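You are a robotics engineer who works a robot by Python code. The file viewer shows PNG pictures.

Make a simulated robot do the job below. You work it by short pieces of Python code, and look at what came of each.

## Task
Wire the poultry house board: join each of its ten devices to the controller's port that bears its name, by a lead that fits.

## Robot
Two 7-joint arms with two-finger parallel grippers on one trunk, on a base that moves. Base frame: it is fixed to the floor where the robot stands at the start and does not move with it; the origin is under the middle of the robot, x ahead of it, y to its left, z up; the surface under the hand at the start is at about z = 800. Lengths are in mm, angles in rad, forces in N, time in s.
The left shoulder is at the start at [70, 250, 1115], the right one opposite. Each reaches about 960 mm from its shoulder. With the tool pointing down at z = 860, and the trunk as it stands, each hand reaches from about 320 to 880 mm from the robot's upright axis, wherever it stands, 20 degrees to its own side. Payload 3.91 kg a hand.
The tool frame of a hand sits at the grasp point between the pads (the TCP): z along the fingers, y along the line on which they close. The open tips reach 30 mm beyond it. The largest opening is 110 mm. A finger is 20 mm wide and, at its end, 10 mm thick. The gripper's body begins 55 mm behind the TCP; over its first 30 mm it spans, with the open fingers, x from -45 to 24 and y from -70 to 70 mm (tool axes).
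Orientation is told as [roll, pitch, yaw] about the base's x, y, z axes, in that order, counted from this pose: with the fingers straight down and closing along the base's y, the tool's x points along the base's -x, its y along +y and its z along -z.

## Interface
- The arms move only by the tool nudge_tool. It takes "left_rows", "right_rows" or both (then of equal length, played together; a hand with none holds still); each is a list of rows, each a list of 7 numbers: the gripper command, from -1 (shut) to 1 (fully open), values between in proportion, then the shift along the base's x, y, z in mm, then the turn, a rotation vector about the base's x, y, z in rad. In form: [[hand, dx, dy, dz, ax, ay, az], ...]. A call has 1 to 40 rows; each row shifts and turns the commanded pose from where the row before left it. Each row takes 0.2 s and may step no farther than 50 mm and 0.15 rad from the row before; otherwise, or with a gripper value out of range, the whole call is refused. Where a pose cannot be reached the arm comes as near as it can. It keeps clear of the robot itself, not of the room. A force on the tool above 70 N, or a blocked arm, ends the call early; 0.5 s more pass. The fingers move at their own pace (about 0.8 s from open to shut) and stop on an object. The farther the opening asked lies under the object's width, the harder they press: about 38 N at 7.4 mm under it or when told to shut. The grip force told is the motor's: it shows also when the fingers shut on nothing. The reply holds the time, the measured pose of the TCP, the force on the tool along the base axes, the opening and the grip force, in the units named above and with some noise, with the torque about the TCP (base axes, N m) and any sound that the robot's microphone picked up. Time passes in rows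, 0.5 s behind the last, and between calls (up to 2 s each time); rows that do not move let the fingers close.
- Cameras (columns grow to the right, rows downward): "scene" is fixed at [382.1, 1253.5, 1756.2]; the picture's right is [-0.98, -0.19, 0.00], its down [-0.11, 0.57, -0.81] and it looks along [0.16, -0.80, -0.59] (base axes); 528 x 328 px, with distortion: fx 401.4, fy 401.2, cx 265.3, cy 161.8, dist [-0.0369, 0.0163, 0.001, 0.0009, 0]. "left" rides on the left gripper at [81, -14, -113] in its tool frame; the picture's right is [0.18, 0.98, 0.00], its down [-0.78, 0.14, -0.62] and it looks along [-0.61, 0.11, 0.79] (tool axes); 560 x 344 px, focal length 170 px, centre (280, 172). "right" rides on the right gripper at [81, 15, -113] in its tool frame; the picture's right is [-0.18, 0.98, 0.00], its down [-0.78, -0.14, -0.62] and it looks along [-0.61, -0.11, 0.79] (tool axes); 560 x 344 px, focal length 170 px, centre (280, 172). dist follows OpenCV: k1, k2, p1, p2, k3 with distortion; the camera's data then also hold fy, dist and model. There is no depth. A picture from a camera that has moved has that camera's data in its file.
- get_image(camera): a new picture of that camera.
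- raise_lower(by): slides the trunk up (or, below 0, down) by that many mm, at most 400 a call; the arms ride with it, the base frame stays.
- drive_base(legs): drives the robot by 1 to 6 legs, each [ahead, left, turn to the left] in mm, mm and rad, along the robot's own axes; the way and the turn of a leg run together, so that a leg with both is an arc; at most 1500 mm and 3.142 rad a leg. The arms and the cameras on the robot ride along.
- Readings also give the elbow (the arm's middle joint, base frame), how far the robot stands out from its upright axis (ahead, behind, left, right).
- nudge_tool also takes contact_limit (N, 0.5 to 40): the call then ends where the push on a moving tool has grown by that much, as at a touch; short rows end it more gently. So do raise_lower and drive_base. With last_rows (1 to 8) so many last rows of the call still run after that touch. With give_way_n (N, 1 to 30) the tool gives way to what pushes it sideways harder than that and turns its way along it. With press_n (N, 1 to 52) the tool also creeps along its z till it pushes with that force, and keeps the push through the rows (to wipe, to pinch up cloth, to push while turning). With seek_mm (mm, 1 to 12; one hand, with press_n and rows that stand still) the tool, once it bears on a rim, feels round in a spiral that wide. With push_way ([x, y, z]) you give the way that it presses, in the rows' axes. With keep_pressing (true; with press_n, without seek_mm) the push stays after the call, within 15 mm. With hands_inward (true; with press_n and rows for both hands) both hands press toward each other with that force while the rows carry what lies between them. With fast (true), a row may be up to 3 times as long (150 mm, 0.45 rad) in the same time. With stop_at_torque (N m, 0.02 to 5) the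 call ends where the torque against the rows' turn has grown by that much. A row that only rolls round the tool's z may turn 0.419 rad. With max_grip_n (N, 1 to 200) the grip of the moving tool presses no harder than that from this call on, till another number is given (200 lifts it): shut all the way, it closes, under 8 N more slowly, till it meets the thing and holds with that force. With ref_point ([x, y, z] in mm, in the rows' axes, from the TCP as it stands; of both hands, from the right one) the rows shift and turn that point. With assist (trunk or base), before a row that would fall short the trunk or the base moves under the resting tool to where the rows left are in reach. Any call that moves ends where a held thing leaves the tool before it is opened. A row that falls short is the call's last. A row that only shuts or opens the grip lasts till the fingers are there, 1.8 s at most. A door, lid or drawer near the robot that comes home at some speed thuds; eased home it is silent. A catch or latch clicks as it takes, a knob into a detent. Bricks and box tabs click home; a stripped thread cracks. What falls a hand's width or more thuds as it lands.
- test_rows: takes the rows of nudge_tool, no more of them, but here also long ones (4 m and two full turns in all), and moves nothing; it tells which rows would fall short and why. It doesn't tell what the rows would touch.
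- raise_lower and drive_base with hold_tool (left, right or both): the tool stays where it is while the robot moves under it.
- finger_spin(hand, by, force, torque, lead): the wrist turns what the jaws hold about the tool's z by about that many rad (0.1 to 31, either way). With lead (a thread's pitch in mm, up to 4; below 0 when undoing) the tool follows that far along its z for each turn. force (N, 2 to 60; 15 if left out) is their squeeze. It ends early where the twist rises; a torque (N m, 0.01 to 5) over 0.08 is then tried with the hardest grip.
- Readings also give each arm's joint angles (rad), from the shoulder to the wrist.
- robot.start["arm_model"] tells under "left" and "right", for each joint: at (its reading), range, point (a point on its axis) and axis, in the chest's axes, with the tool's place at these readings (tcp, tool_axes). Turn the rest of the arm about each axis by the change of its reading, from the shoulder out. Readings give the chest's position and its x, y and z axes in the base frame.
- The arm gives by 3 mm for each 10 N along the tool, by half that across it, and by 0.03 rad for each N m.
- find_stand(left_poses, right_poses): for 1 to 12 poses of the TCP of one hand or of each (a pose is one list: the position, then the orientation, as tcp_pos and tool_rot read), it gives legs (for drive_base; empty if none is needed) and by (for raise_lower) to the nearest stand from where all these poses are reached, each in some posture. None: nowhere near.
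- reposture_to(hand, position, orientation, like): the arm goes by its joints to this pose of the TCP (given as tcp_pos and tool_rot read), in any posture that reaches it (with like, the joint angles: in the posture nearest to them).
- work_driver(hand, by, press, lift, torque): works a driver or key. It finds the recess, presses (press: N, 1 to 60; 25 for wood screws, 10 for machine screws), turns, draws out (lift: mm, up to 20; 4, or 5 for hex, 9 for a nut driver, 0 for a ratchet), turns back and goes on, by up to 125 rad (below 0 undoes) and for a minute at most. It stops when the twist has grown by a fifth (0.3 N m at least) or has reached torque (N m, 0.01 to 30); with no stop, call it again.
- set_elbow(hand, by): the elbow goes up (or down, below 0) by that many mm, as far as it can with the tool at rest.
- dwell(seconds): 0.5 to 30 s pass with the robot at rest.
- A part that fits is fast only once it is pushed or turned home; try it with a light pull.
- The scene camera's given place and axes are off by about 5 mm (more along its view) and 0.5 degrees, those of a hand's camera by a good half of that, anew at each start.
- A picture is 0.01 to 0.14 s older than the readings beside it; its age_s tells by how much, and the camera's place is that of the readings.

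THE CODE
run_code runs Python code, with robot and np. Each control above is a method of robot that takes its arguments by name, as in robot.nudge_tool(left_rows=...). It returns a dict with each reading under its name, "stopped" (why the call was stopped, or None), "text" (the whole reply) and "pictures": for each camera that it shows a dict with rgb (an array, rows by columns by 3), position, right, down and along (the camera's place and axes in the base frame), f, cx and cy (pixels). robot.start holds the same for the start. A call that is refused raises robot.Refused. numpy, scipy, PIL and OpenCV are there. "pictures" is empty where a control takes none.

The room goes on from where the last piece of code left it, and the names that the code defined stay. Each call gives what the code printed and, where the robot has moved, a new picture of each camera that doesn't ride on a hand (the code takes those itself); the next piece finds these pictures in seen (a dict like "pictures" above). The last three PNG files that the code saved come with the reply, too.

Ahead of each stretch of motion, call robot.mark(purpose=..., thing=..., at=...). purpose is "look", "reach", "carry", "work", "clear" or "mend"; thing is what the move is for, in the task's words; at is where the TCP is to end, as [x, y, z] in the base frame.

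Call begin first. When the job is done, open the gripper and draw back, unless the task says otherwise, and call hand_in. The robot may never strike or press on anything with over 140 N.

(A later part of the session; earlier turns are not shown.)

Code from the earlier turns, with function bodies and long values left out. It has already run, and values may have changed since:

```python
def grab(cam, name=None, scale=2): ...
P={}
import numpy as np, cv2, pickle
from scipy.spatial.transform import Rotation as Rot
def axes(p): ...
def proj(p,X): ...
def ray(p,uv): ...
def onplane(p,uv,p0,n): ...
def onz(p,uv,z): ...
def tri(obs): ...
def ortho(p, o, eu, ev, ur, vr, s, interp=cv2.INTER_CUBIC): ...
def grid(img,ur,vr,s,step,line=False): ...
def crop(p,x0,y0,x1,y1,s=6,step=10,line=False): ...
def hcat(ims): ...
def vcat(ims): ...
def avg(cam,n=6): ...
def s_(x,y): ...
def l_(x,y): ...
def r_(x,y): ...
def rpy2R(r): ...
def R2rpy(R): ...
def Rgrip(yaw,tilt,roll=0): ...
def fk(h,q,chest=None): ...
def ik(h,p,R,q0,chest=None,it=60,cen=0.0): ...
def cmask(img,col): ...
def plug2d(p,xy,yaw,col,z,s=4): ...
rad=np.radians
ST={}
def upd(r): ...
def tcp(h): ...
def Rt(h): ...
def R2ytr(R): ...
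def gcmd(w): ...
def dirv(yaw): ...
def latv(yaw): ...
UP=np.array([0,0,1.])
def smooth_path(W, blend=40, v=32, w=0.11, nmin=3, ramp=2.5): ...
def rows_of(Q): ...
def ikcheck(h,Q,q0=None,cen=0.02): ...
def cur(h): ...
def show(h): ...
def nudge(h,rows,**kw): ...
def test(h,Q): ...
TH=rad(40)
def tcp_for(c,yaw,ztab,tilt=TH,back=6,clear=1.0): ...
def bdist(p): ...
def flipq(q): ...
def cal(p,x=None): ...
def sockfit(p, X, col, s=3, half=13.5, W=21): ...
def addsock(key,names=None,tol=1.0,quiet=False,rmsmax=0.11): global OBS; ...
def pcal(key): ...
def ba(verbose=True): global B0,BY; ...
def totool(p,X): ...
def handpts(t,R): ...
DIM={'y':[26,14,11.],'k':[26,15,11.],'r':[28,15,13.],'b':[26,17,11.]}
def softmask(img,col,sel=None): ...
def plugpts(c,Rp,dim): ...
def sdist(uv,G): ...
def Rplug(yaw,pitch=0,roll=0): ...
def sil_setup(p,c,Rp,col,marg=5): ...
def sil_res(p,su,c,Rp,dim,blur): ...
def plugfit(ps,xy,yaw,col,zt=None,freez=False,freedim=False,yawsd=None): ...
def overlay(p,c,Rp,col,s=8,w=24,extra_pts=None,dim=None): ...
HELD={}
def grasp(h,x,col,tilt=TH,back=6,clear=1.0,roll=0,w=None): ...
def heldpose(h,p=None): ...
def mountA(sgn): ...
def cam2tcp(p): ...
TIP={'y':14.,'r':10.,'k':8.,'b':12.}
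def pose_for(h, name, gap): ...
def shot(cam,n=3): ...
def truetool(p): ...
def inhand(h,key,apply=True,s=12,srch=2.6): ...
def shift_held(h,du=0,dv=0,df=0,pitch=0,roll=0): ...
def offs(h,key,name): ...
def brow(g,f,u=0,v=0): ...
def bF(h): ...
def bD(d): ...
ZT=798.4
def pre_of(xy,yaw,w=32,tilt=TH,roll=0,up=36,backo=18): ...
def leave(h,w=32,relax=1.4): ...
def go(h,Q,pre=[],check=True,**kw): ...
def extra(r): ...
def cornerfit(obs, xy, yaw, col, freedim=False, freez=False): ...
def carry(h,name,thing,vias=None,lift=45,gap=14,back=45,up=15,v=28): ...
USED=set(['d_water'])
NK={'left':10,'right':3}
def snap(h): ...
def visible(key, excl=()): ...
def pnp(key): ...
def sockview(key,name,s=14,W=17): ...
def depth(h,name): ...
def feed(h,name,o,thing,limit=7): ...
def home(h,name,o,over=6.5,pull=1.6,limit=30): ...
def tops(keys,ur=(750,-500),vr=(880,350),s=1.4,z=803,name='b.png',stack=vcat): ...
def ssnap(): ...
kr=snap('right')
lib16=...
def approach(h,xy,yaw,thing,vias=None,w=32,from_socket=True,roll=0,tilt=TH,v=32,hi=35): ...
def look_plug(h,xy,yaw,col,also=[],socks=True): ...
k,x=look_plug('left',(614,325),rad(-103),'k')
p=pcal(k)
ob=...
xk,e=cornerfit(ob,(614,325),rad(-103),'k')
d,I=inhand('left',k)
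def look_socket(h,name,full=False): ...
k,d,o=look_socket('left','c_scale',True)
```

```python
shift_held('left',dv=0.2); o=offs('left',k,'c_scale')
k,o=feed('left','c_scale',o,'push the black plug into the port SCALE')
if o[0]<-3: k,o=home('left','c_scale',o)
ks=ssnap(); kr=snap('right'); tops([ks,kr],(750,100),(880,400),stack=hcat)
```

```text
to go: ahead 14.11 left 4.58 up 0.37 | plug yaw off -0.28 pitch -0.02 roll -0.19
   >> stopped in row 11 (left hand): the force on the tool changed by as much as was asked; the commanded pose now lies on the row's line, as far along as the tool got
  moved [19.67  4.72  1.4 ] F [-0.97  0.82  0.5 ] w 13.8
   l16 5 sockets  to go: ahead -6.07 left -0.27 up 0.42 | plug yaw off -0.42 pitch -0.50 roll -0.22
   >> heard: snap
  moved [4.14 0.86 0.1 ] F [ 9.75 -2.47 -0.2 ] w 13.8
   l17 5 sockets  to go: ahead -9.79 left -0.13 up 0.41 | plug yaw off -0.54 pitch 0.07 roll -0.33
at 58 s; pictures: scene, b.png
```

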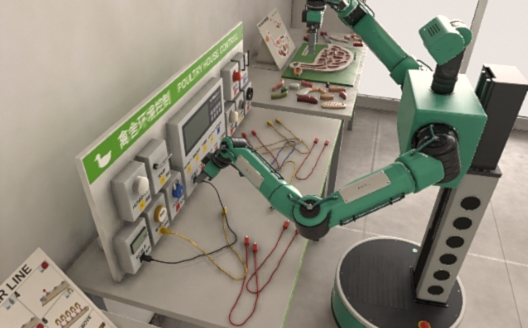

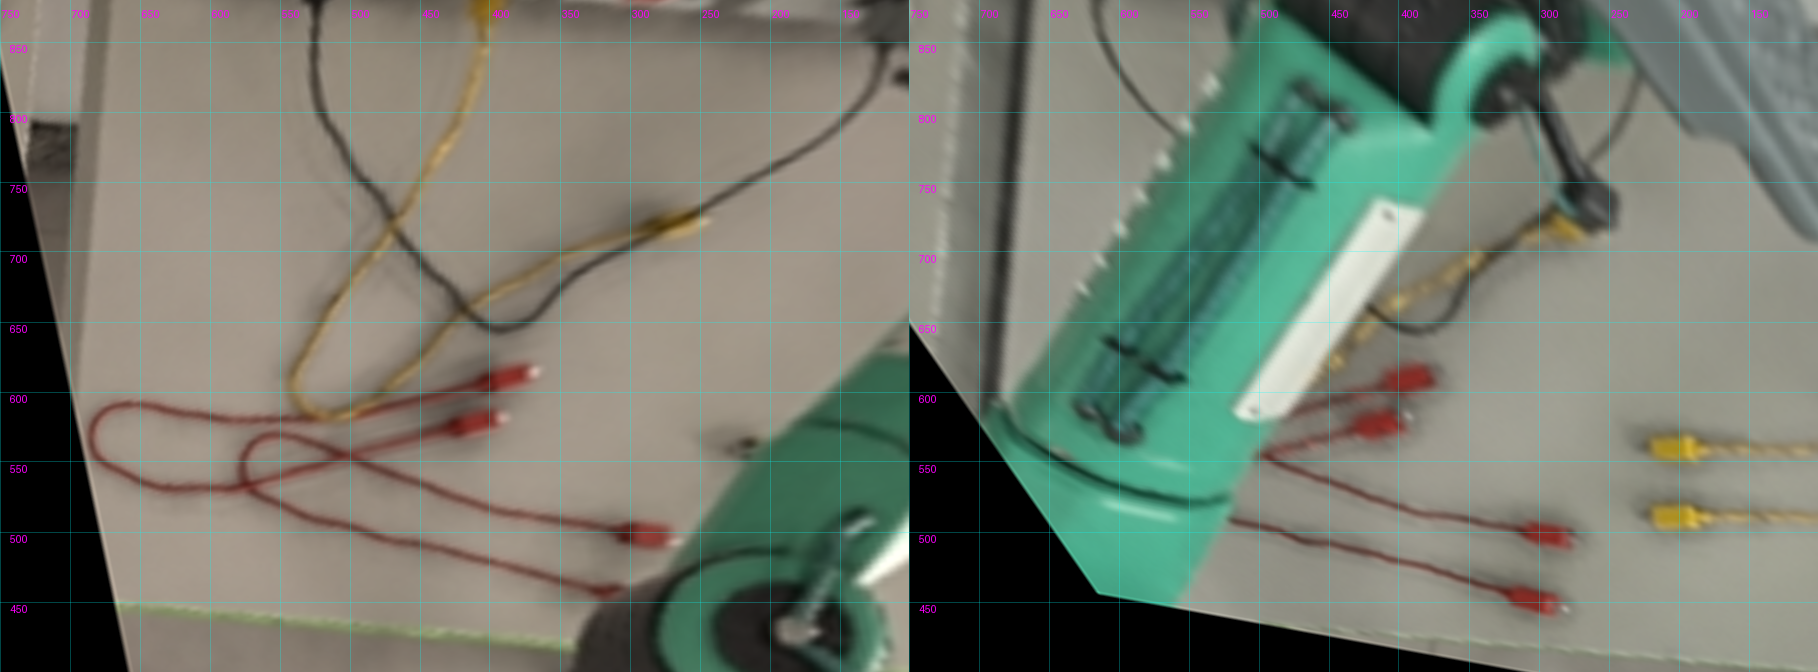

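```python
USED.add('c_scale')
x,e=plugfit([pcal(ks)],(721,272),rad(-80),'y'); print(x[:2],np.degrees(x[2]),e)
hcat([crop(P[ks],195,170,255,260,9,10),crop(P[kr],370,85,430,145,12,10)]).save('a.png')
crop(P['l17'],280,0,560,150,5,20).save('b.png')
```

```text
[719.22 271.98] -79.11518794083985 0.08327334161126008
at 58 s; pictures: a.png, b.png
```

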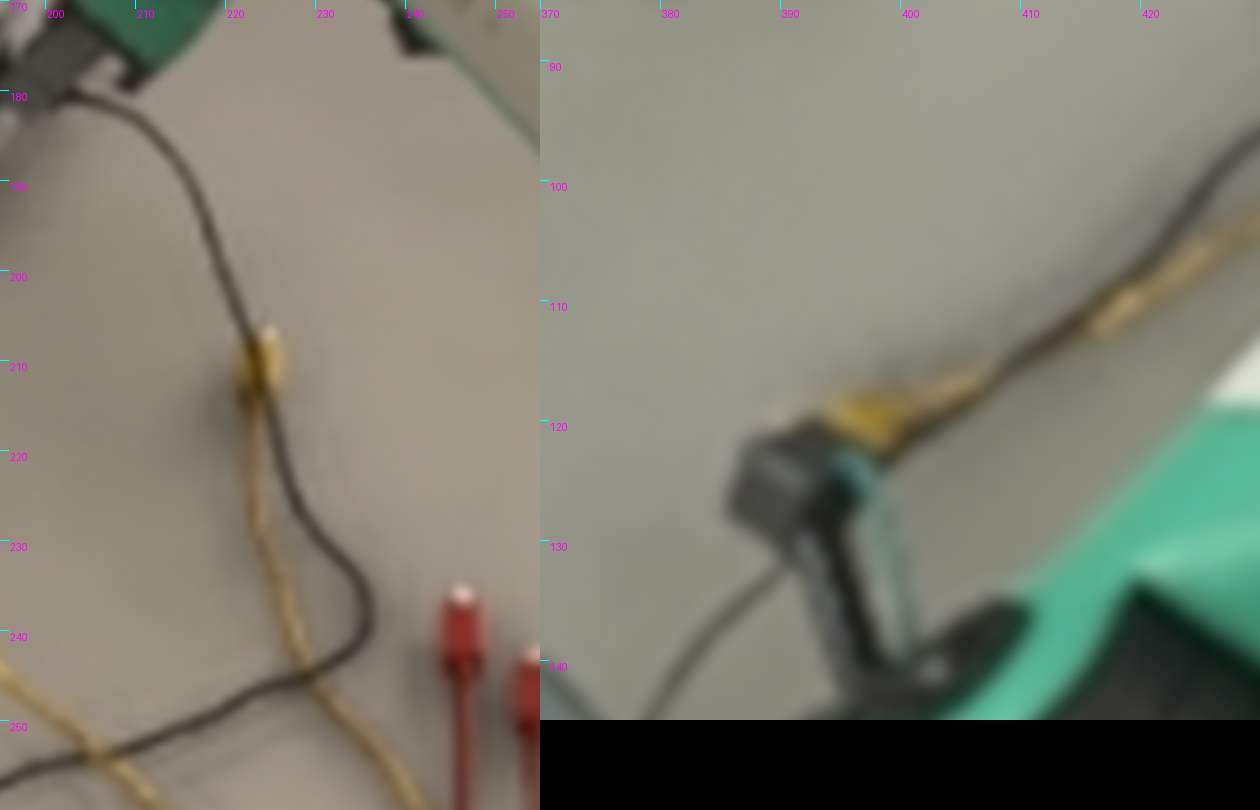

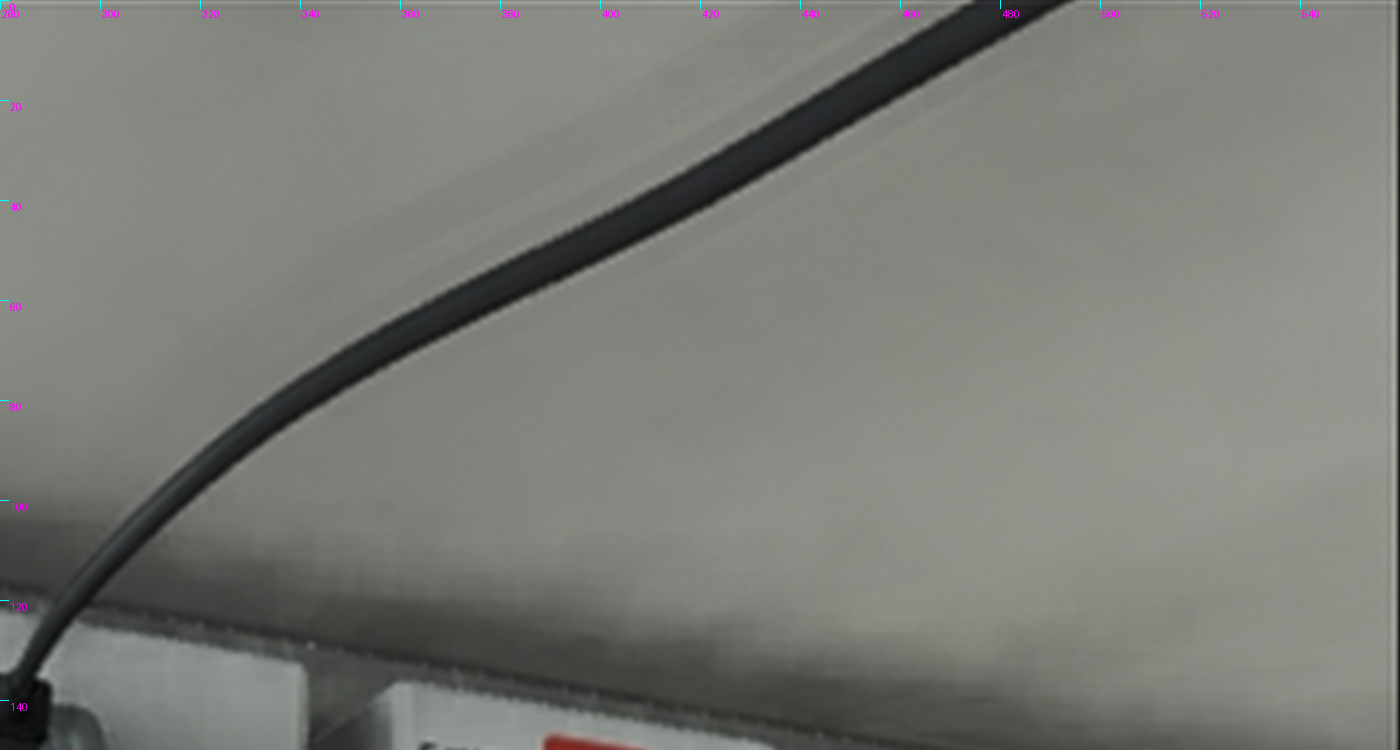

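```python
yw=rad(-79); xy=np.array([719.2,271.0])-latv(yw)[:2]*26
approach('left',xy,yw,'yellow lead, second plug',vias=[(0.5,(705,235,935))],w=26)
k,x=look_plug('left',(719.2,271.0),yw,'y')
ks=ssnap(); kr=snap('right'); tops([ks,kr],(450,100),(850,600),s=2.6,stack=hcat)
```

```text
ik left worst 0.0 q [ 1.06  0.87 -1.02  1.37  1.82 -1.27 -1.05] elbow [311. 546. 993.] wrist [ 660.  421. 1014.]
 left t=62.1 tcp [684.6 301.9 862.9] ytr [-78.81  39.94   0.31] F [0.1, -0.5, 0.0] T [0.05, -0.04, 0.01] w 25.9 gf 0.1 stop None
   q [1.056, 0.88, -1.012, 1.384, 1.815, -1.258, -1.047] elbow [309.8, 546.6, 990.4] chest [3.5, 1.7, 1112.7]
  pose fix [ 0.22 -0.62 -0.2 ] [-0.04 -0.03  0.05] res px [0.03]
   l18 plug [719.71 269.5 ] yaw -78.9 rms 0.28
at 62 s; pictures: scene, a.png, b.png
```

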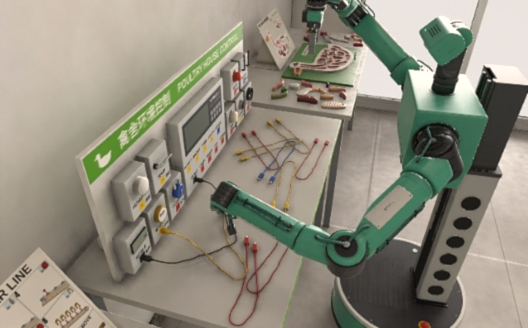

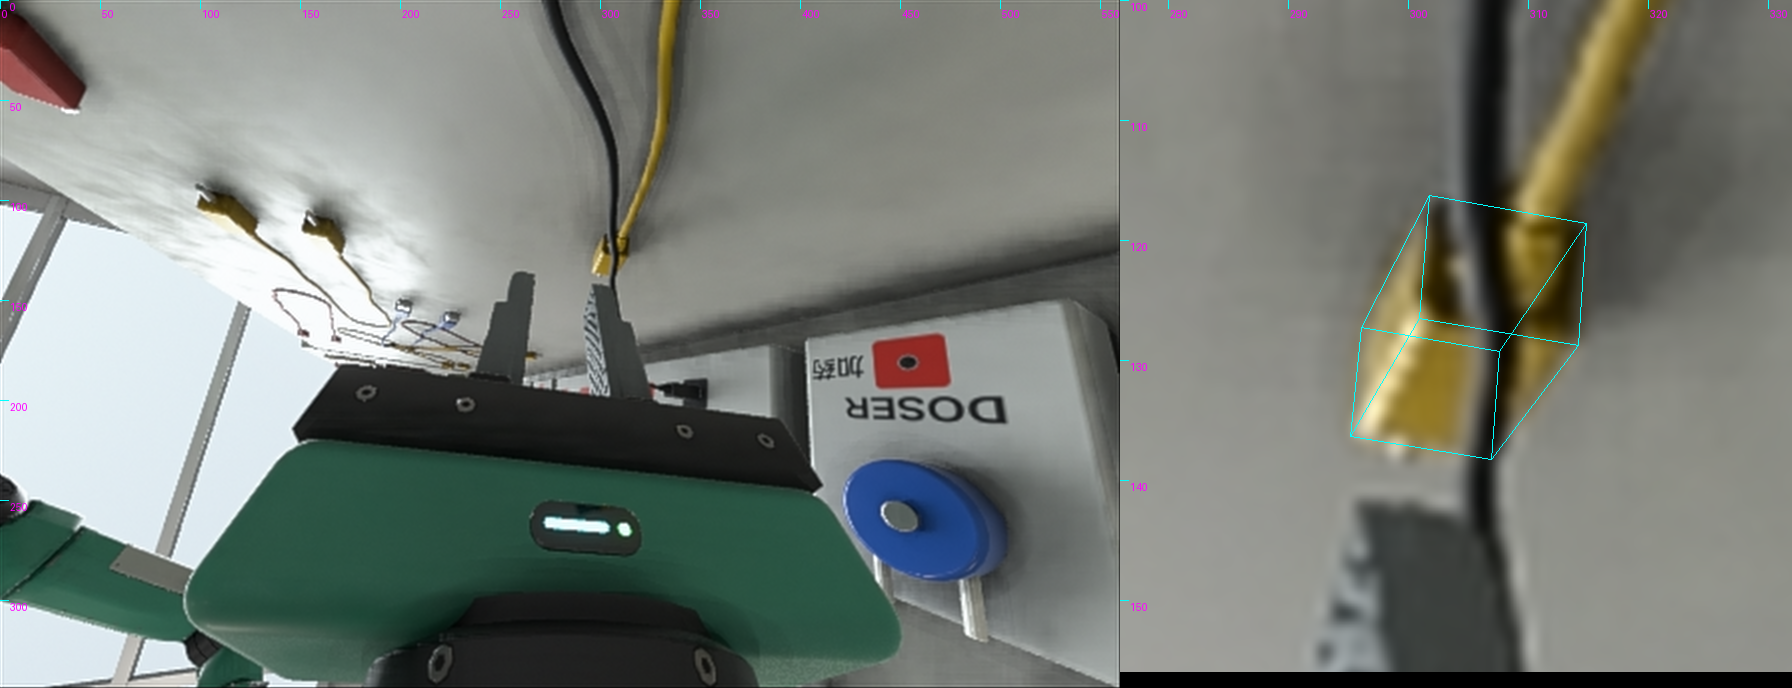

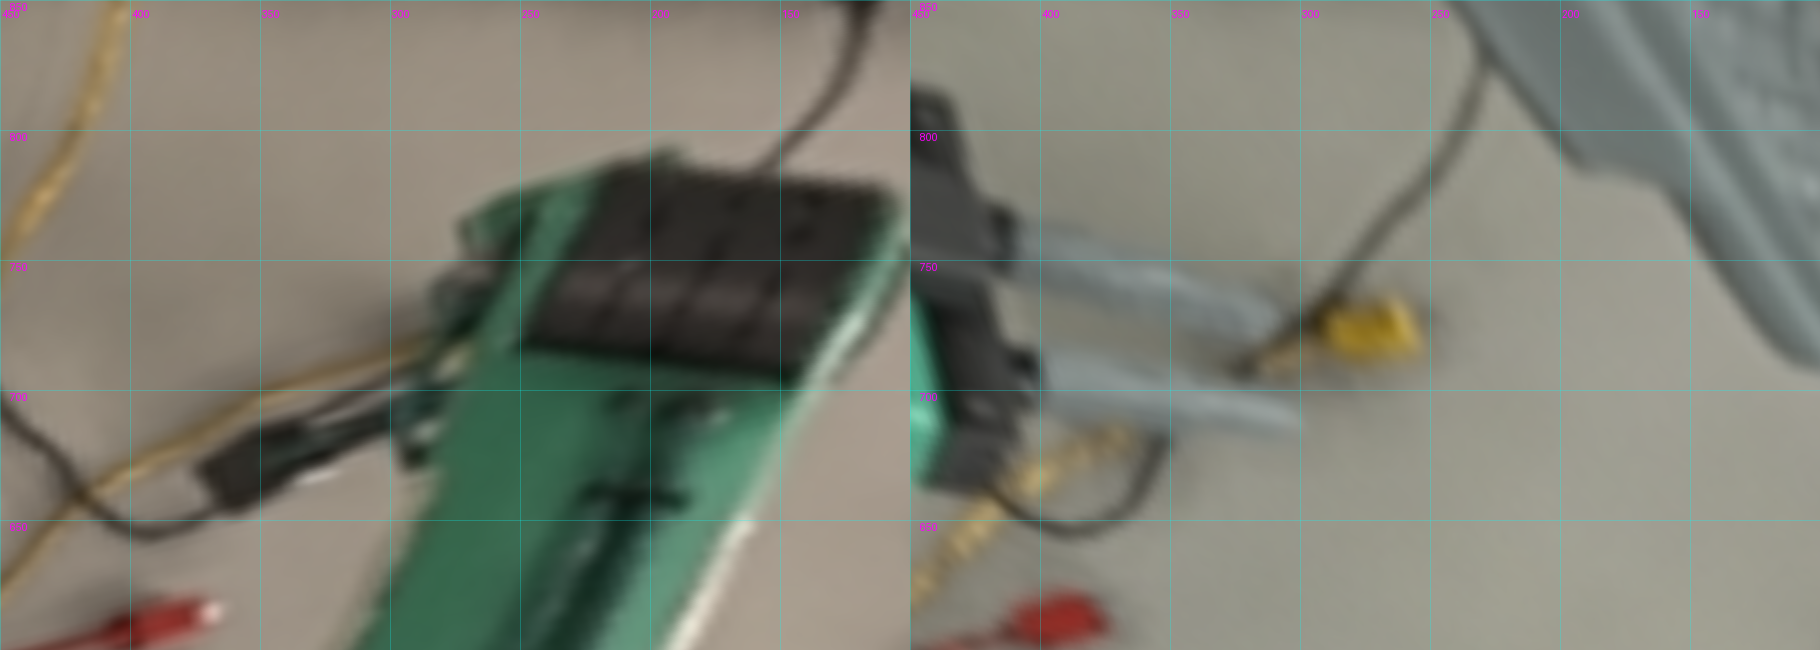

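```python
yw=x[2]; xy=x[:2].copy()
def at(f,u,hgt,w=26):
    c=np.r_[xy,0]+dirv(yw)*f+latv(yw)*u
    return np.r_[tcp_for(c[:2],yw,ZT,TH,0,hgt),yw,TH,0,gcmd(w)]
Q=smooth_path([cur('left'),at(36,-19,34),at(36,-17,5),at(36,20,5)],v=12,blend=8,ramp=2)
robot.mark(purpose='work',thing='ease the black cable off the yellow plug',at=Q[-1][:3].tolist())
go('left',Q)
k,x=look_plug('left',xy,yw,'y')
```

```text
ik left worst 0.0 q [ 1.09  0.66 -1.03  1.13  1.75 -1.26 -1.1 ] elbow [364. 483. 974.] wrist [717. 369. 982.]
 left t=65.3 tcp [745.6 250.3 834.9] ytr [-78.66  39.94   0.22] F [-1.1, -0.2, -0.2] T [0.01, 0.01, 0.02] w 25.9 gf 0.1 stop None
   q [1.1, 0.667, -1.04, 1.138, 1.751, -1.248, -1.1] elbow [362.6, 484.6, 979.9] chest [5.7, 0.1, 1115.5]
  no sockets seen
   l19 plug [719.17 267.9 ] yaw -77.5 rms 0.15
at 65 s; pictures: scene, a.png
```

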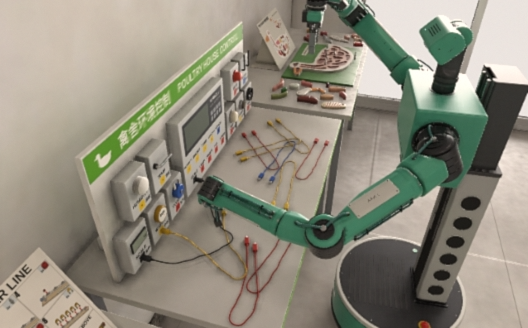

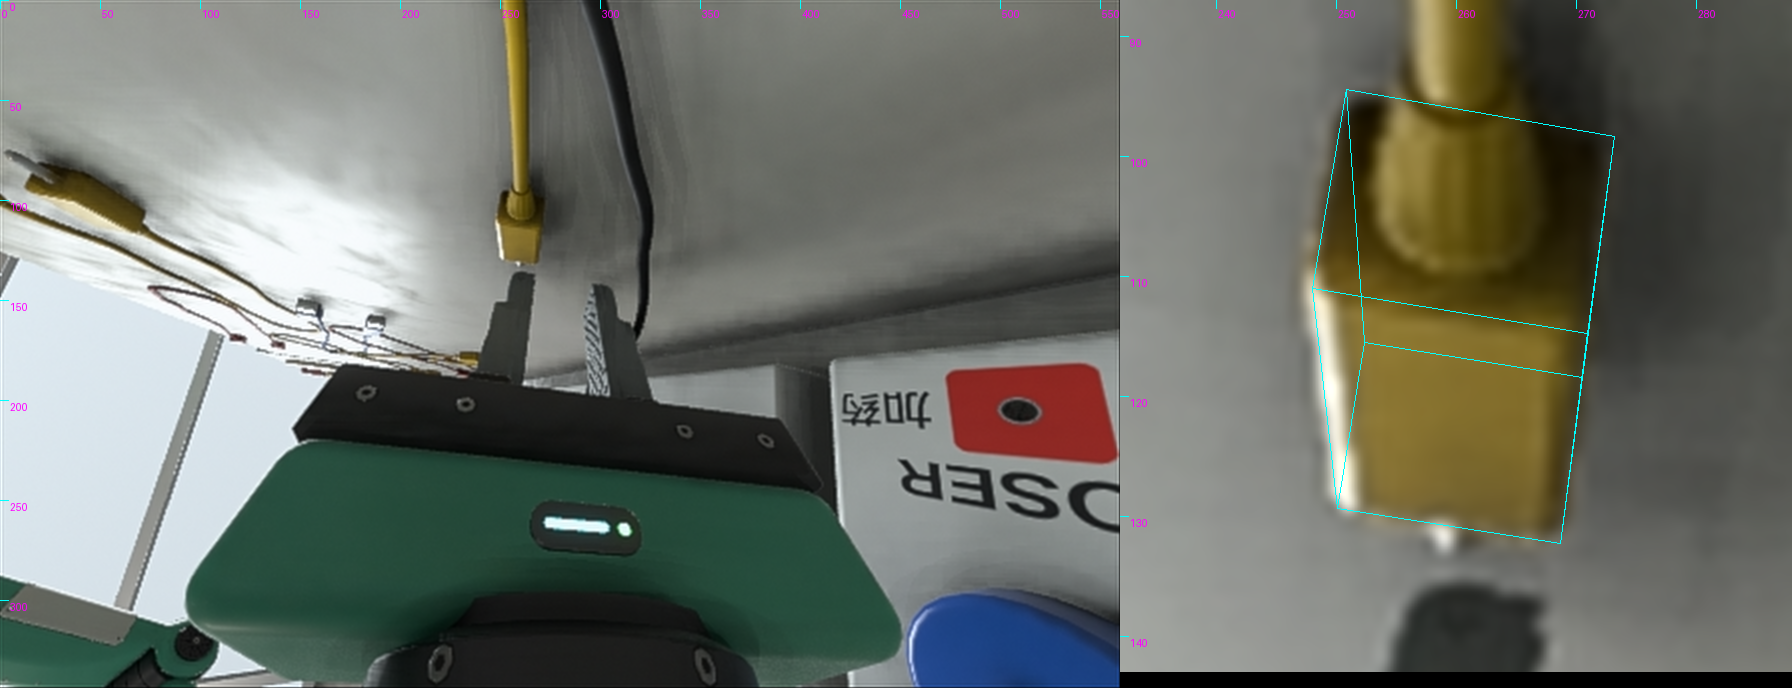

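```python
lib17 = r'''
def grasp(h,x,col,tilt=TH,back=6,clear=1.3,roll=0,w=None,via=None):
    yaw=x[2]; g=tcp_for(x[:2],yaw,ZT,tilt,back,clear); c=cur(h); gw=c[6] if w is None else gcmd(w)
    mid=[np.r_[g+UP*14-dirv(yaw)*4,yaw,tilt,roll,gw]] if via is None else via
    Q=smooth_path([c]+mid+[np.r_[g,yaw,tilt,roll,gw]],v=14,blend=10 if via is None else 6,ramp=2)
    rows=rows_of(Q)+[[gw,0,0,0,0,0,0]]+[[-1,0,0,0,0,0,0]]*3
    nudge(h,rows); show(h); print('  aimed',g)
    k=snap(h); p=P[k]; t=(2*g+tcp(h)+p['tcp'])/4
    R=Rot.from_matrix([Rt(h),p['R'],Rgrip(yaw,tilt,roll)]).mean().as_matrix()
    c=np.array([x[0],x[1],ZT+DIM[col][2]/2]); ct=(c-t)@R; lat=ct[1]; ct[1]=0
    y_,t_,r_=R2ytr(R)
    HELD[h]=dict(col=col,c=ct,R=Rgrip(0,t_).T); print('  ',k,'plug in tool',ct,'lat %.1f'%lat)
    d,I=inhand(h,k); hcat([I,crop(P[k],250,118,310,173,9.6,10),crop(P[k],0,0,560,344,1.4,50)]).save('a.png')
    return k,d
'''
open('lib17.py','w').write(lib17); exec(lib17)
xy=np.array([719.3,268.6]); yw=rad(-78); x[:3]=[*xy,yw]
robot.mark(purpose='reach',thing='yellow lead, second plug',at=at(-6,0,1.3)[:3].tolist())
k,d=grasp('left',x,'y',via=[at(35,0,7)])
```

```text
left t=68.1 tcp [714.  285.1 829.9] ytr [-78.09  40.05  -0.26] F [0.7, 0.2, 0.9] T [0.0, -0.02, 0.02] w 13.9 gf 38.2 stop None
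   q [1.049, 0.777, -1.03, 1.243, 1.789, -1.239, -1.1] elbow [334.5, 519.3, 977.2] chest [5.6, 0.2, 1115.7]
  aimed [715.64 285.84 829.11]
   l20 plug in tool [ 2.49  0.   30.1 ] lat 1.4
  in hand: front-top 0.50 rear-top 1.06 rear-bottom 0.64
at 68 s; pictures: scene, a.png
```

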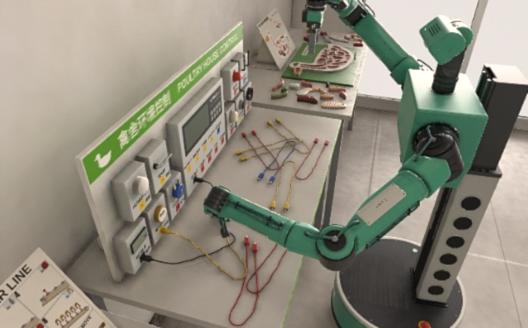

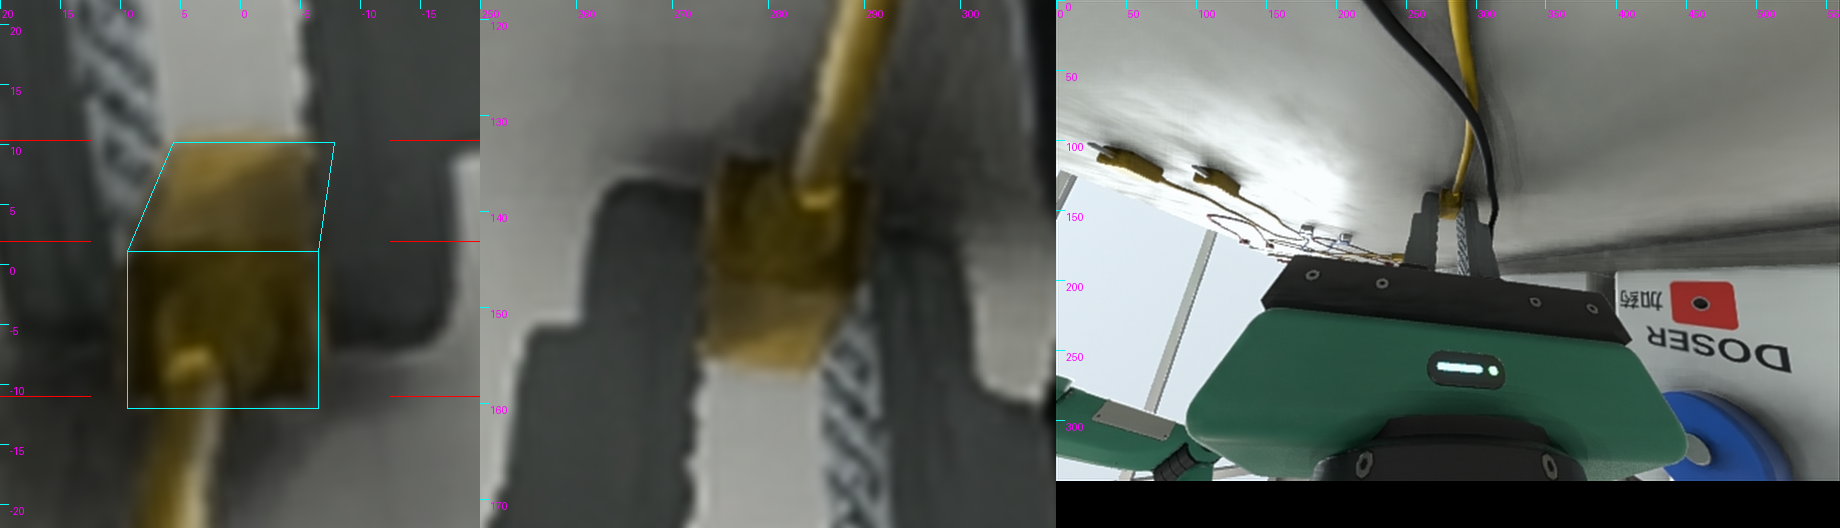

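```python
shift_held('left',dv=0.6)
carry('left','c_water','yellow lead to the controller port WATER',vias=[(0.45,(680,215,915))],lift=22,up=2)
k,d,o=look_socket('left','c_water',True)
```

```text
ik left worst 0.0 q [ 1.3   0.52 -1.17  1.47  0.82 -1.3   0.8 ] elbow [ 416.  434. 1029.] wrist [ 663.  170. 1107.]
 left t=72.3 tcp [787.2 158.8 956.6] ytr [-5.03 39.71  0.09] F [0.0, 0.1, -0.1] T [0.04, 0.02, -0.03] w 13.4 gf 37.5 stop None
   q [1.288, 0.518, -1.155, 1.47, 0.806, -1.307, 0.785] elbow [413.6, 431.8, 1024.7] chest [6.4, 0.2, 1115.5]
  pose fix [-0.47  0.19 -0.33] [0.04 0.02 0.01] res px [0.01 0.02 0.02 0.06 0.02 0.07 0.03 0.06 0.02 0.02 0.05]
  in hand: front-top -0.17 rear-top -0.29 rear-bottom 0.20
  to go: ahead 14.96 left 1.11 up 2.91 | plug yaw off -0.13 pitch -0.49 roll 0.03
   l21
at 72 s; pictures: scene, a.png
```

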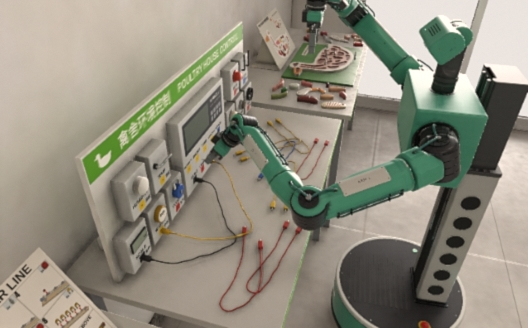

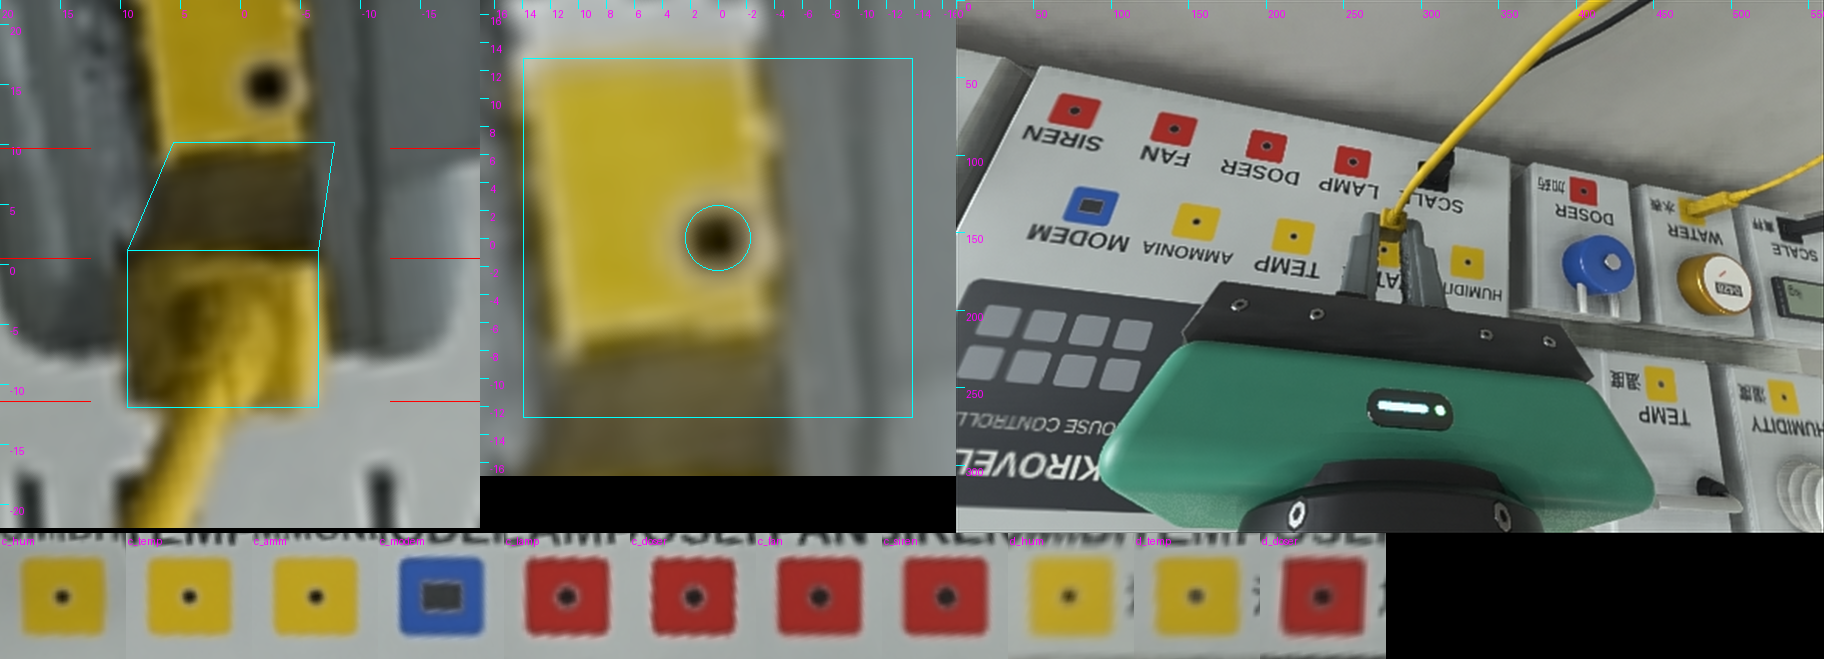

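```python
lib18 = r'''
def home(h,name,o,over=6.5,pull=1.2,limit=30):
    t0=tcp(h); T=TIP[HELD[h]['col']]; rem=0.5*(T+o[0])+0.5*CATCH[HELD[h]['col']]; a=rem+over; n=int(np.ceil(a/1.6))
    F=bF(h); u,v=np.clip(F[1]/7,-.6,.6)*(abs(F[1])>1.5),np.clip(F[2]/5,-.6,.6)*(abs(F[2])>1.5)
    rows=[brow(-1,a/n,u/n,v/n)]*n+[brow(-1,0)]+[brow(-1,-(over+pull)/3)]*3+[brow(-1,0)]*2
    r=nudge(h,rows,contact_limit=limit); print('  moved',bD(tcp(h)-t0),'F',bF(h),'w',ST[h+'_grip_width'])
    HOMED[name]=('snap' in r['text'],bF(h)[0])
    return depth(h,name)
def plug_in(h,name,o,thing):
    k,o=feed(h,name,o,thing)
    T=TIP[HELD[h]['col']]
    if o[0]<-2.5 and T+o[0]>2:
        k,o=home(h,name,o)
        if HOMED[name][0]: USED.add(name)
    return k,o
'''
open('lib18.py','w').write(lib18); exec(lib18); CATCH={'y':5.2,'k':4.4,'r':4.8,'b':4.8}; HOMED={}
shift_held('left',dv=0.2); o=offs('left',k,'c_water')
k,o=plug_in('left','c_water',o,'push the yellow plug into the port WATER')
ks=ssnap(); kr=snap('right'); tops([ks,kr])
```

```text
to go: ahead 14.96 left 1.11 up 2.71 | plug yaw off -0.13 pitch -0.49 roll 0.03
   >> stopped in row 14 (left hand): the force on the tool changed by as much as was asked; the commanded pose now lies on the row's line, as far along as the tool got
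  moved [26.11  1.05  2.5 ] F [ 0.67 -1.95  0.1 ] w 13.4
   l22 10 sockets  to go: ahead -10.04 left 0.01 up 0.33 | plug yaw off -0.27 pitch -0.50 roll -0.06
   >> heard: snap
  moved [ 4.75 -0.39 -1.2 ] F [ 2.37 -0.7  -1.8 ] w 13.7
   l23 10 sockets  to go: ahead -15.09 left 0.09 up 0.37 | plug yaw off -0.15 pitch -0.48 roll 0.04
at 79 s; pictures: scene, b.png
```

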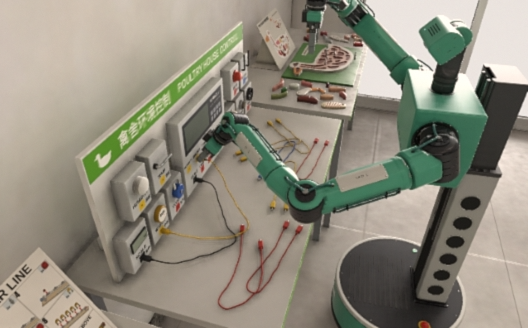

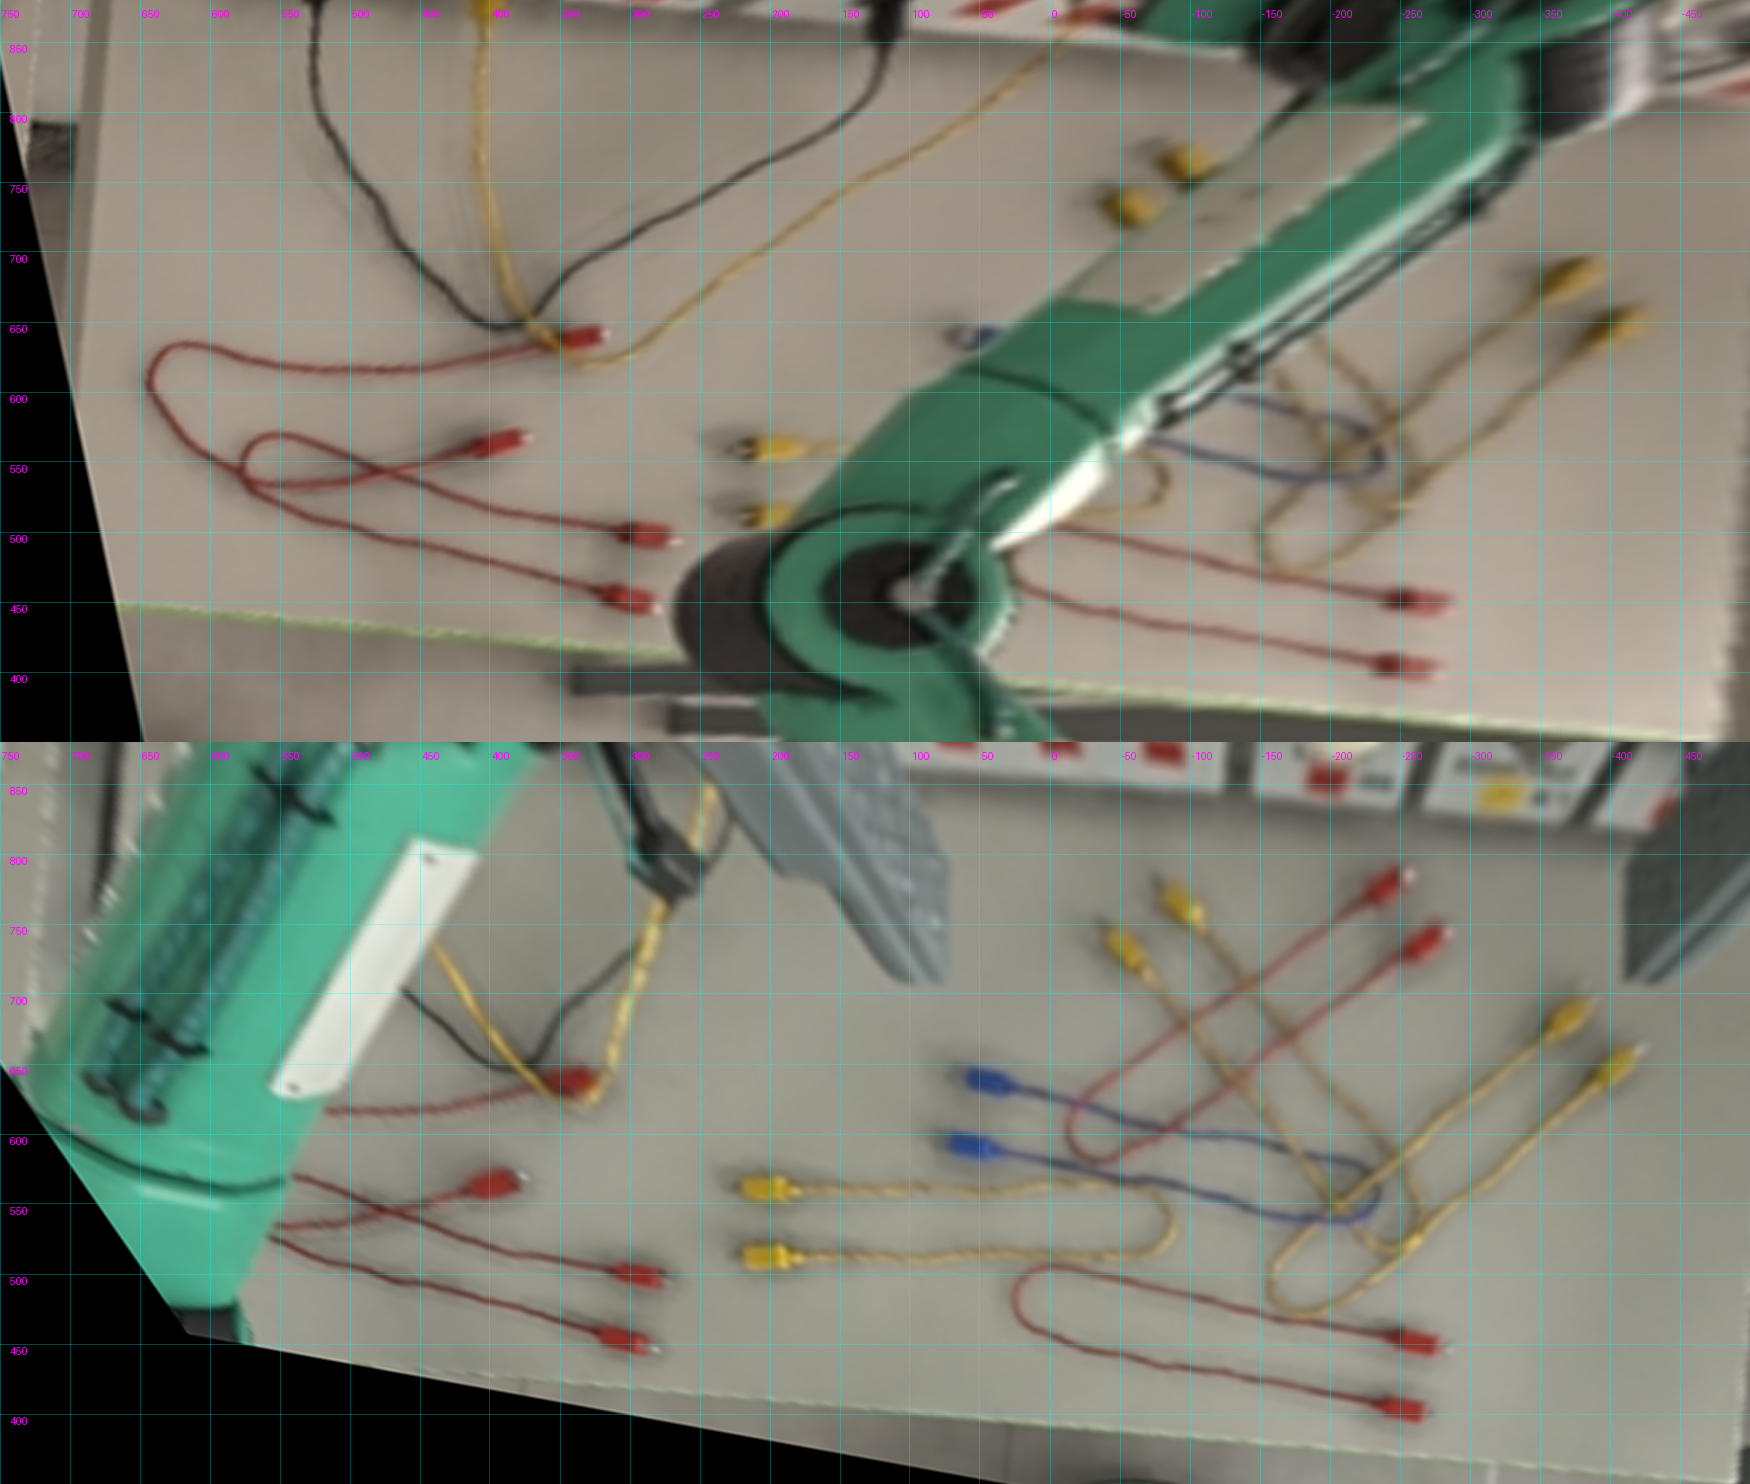

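```python
x,e=plugfit([pcal(ks),pcal(kr)],(638,337),rad(-80),'r'); print(x[:2],np.degrees(x[2]),e)
approach('left',x[:2],x[2],'red lead for DOSER, first plug',vias=[(0.5,(670,260,975))],w=24)
k,x=look_plug('left',x[:2],x[2],'r')
ks=ssnap(); kr=snap('right'); tops([ks,kr],(500,150),(800,550),s=2.6,stack=hcat)
```

```text
[636.71 341.19] -83.6956988237757 0.10600524585716174
 ik left worst 0.0 q [ 0.98  1.04 -0.97  1.43  1.93 -1.35 -1.23] elbow [ 256.  587. 1006.] wrist [ 615.  498. 1014.]
 left t=83.5 tcp [632.3 375.7 866.9] ytr [-83.69  40.34  -0.17] F [-0.4, -0.4, -1.2] T [0.02, 0.02, -0.01] w 23.8 gf 0.1 stop None
   q [0.963, 1.037, -0.93, 1.438, 1.916, -1.356, -1.215] elbow [256.2, 586.5, 998.7] chest [3.7, 1.3, 1112.5]
  pose fix [ 0.14 -0.08 -0.12] [-0.01 -0.03  0.01] res px [0.01]
   l24 plug [636.95 339.34] yaw -77.3 rms 0.23
at 83 s; pictures: scene, a.png, b.png
```

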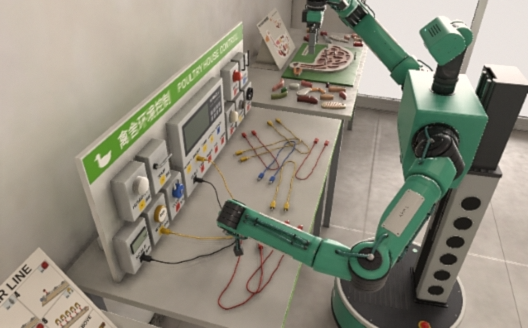

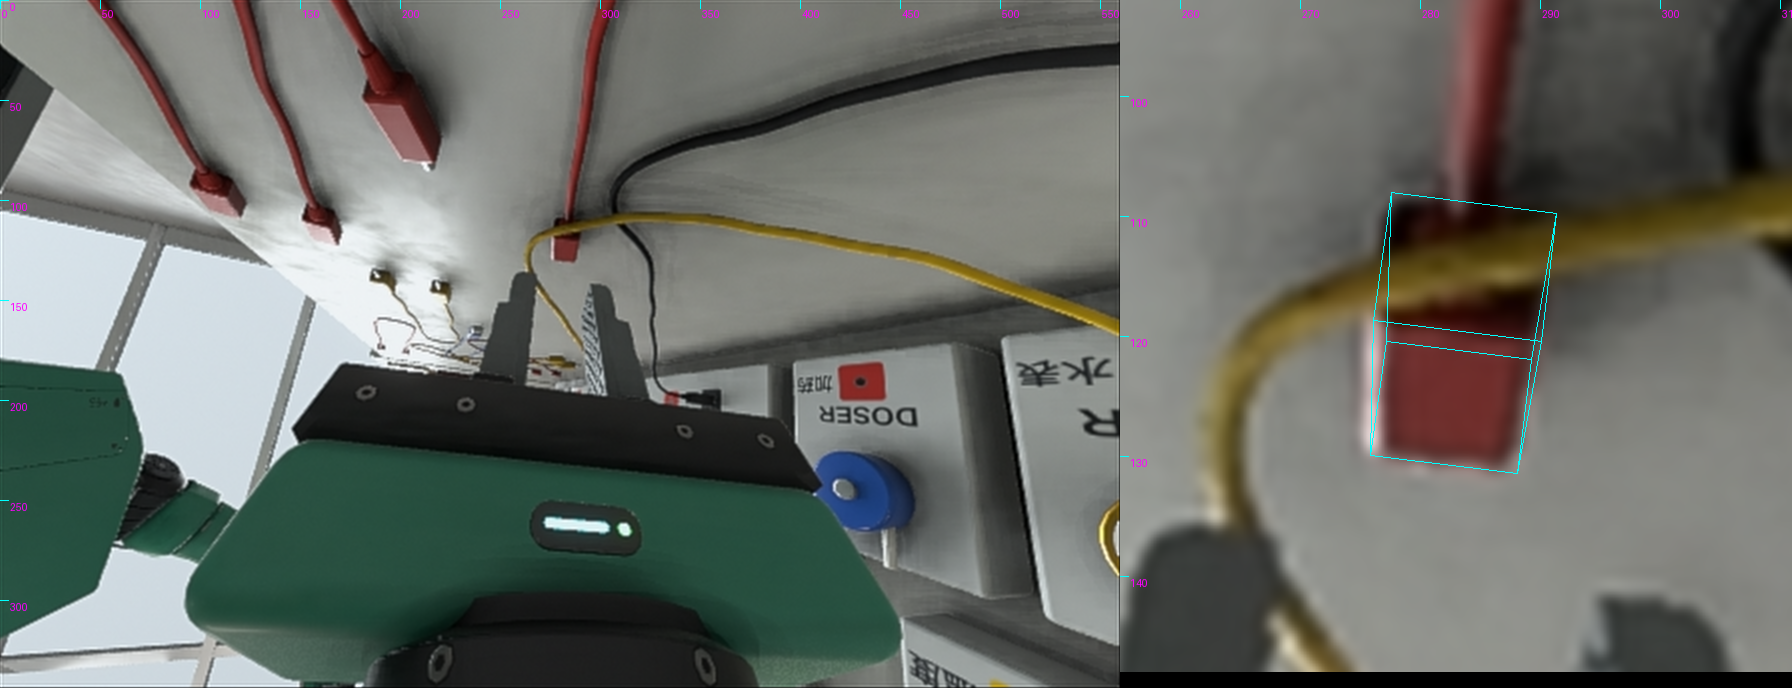

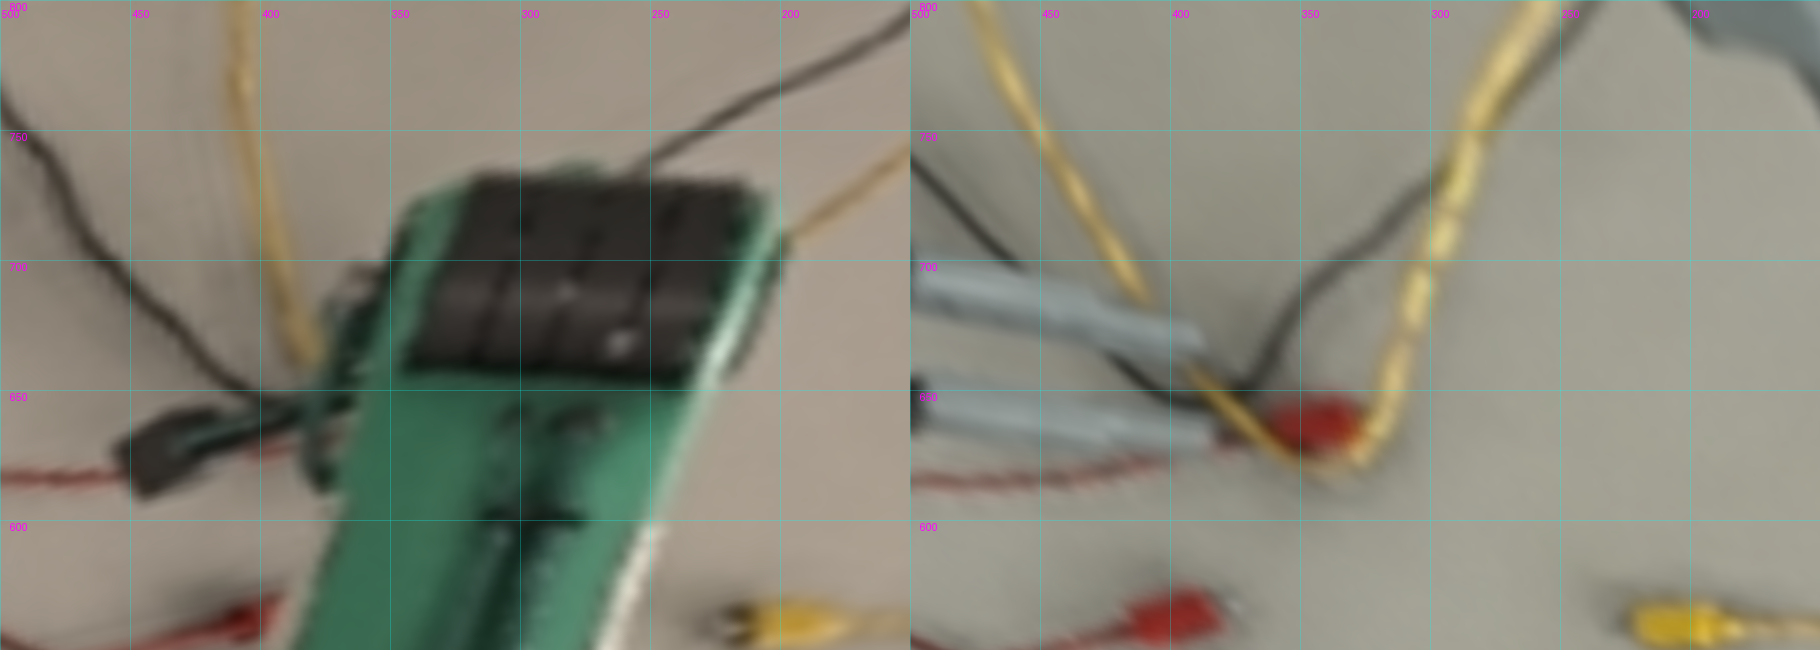

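```python
def cable3d(key,uvs,others,col,c,yaw,hs=np.arange(2,60,0.5)):
    p=pcal(key); out=[]
    for uv in uvs:
        X=np.array([onz(p,uv,ZT+h) for h in hs]); sc=0
        for o in others:
            q=pcal(o); m=softmask(q['rgb'],col); u=proj(q,X).astype(np.float32); sc=sc+cv2.remap(m,u[None,:,0],u[None,:,1],cv2.INTER_LINEAR)[0]
        i=np.argmax(sc); d=X[i]-np.r_[c,ZT]; print(uv,'f %.1f u %.1f h %.1f'%(d@dirv(yaw),d@latv(yaw),d[2]),'score %.2f'%sc[i]); out.append(X[i])
    return np.array(out)
prev_s='s%d'%(NK['scene']-2); prev_r='r%d'%(NK['right']-2)
_=cable3d(k,[(330,107.5),(310,109),(297,111.5),(285,114),(274,116),(267,119.5),(264,125),(263.5,131),(271,146),(280,158),(288,170)],[prev_s,prev_r],'y',x[:2],x[2])
_=cable3d(k,[(320,82),(311,89),(307,98),(311,113),(320,122),(326,135)],[prev_s,prev_r],'k',x[:2],x[2],hs=np.array([2.]))
```

```text
(330, 107.5) f -43.5 u 39.1 h 12.5 score 0.76
(310, 109) f -36.1 u 23.2 h 11.5 score 0.83
(297, 111.5) f -29.5 u 12.2 h 11.5 score 0.84
(285, 114) f -9.1 u 1.2 h 3.5 score 1.12
(274, 116) f -11.0 u -10.0 h 8.5 score 0.67
(267, 119.5) f -6.4 u -17.3 h 11.0 score 0.53
(264, 125) f -1.8 u -20.2 h 15.5 score 0.51
(263.5, 131) f 0.5 u -20.0 h 21.5 score 0.57
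(271, 146) f 21.4 u -11.0 h 30.0 score 0.78
(280, 158) f -8.4 u 1.7 h 52.5 score 0.55
(288, 170) f 66.8 u 15.2 h 46.5 score 0.57
(320, 82) f -59.0 u 25.6 h 2.0 score -9.15
(311, 89) f -50.0 u 20.4 h 2.0 score -9.09
(307, 98) f -37.8 u 19.3 h 2.0 score -9.34
(311, 113) f -14.8 u 27.8 h 2.0 score -9.33
(320, 122) f 0.8 u 41.4 h 2.0 score -9.67
(326, 135) f 31.1 u 57.3 h 2.0 score -9.81
at 83 s; pictures: none, as the robot has not moved
```

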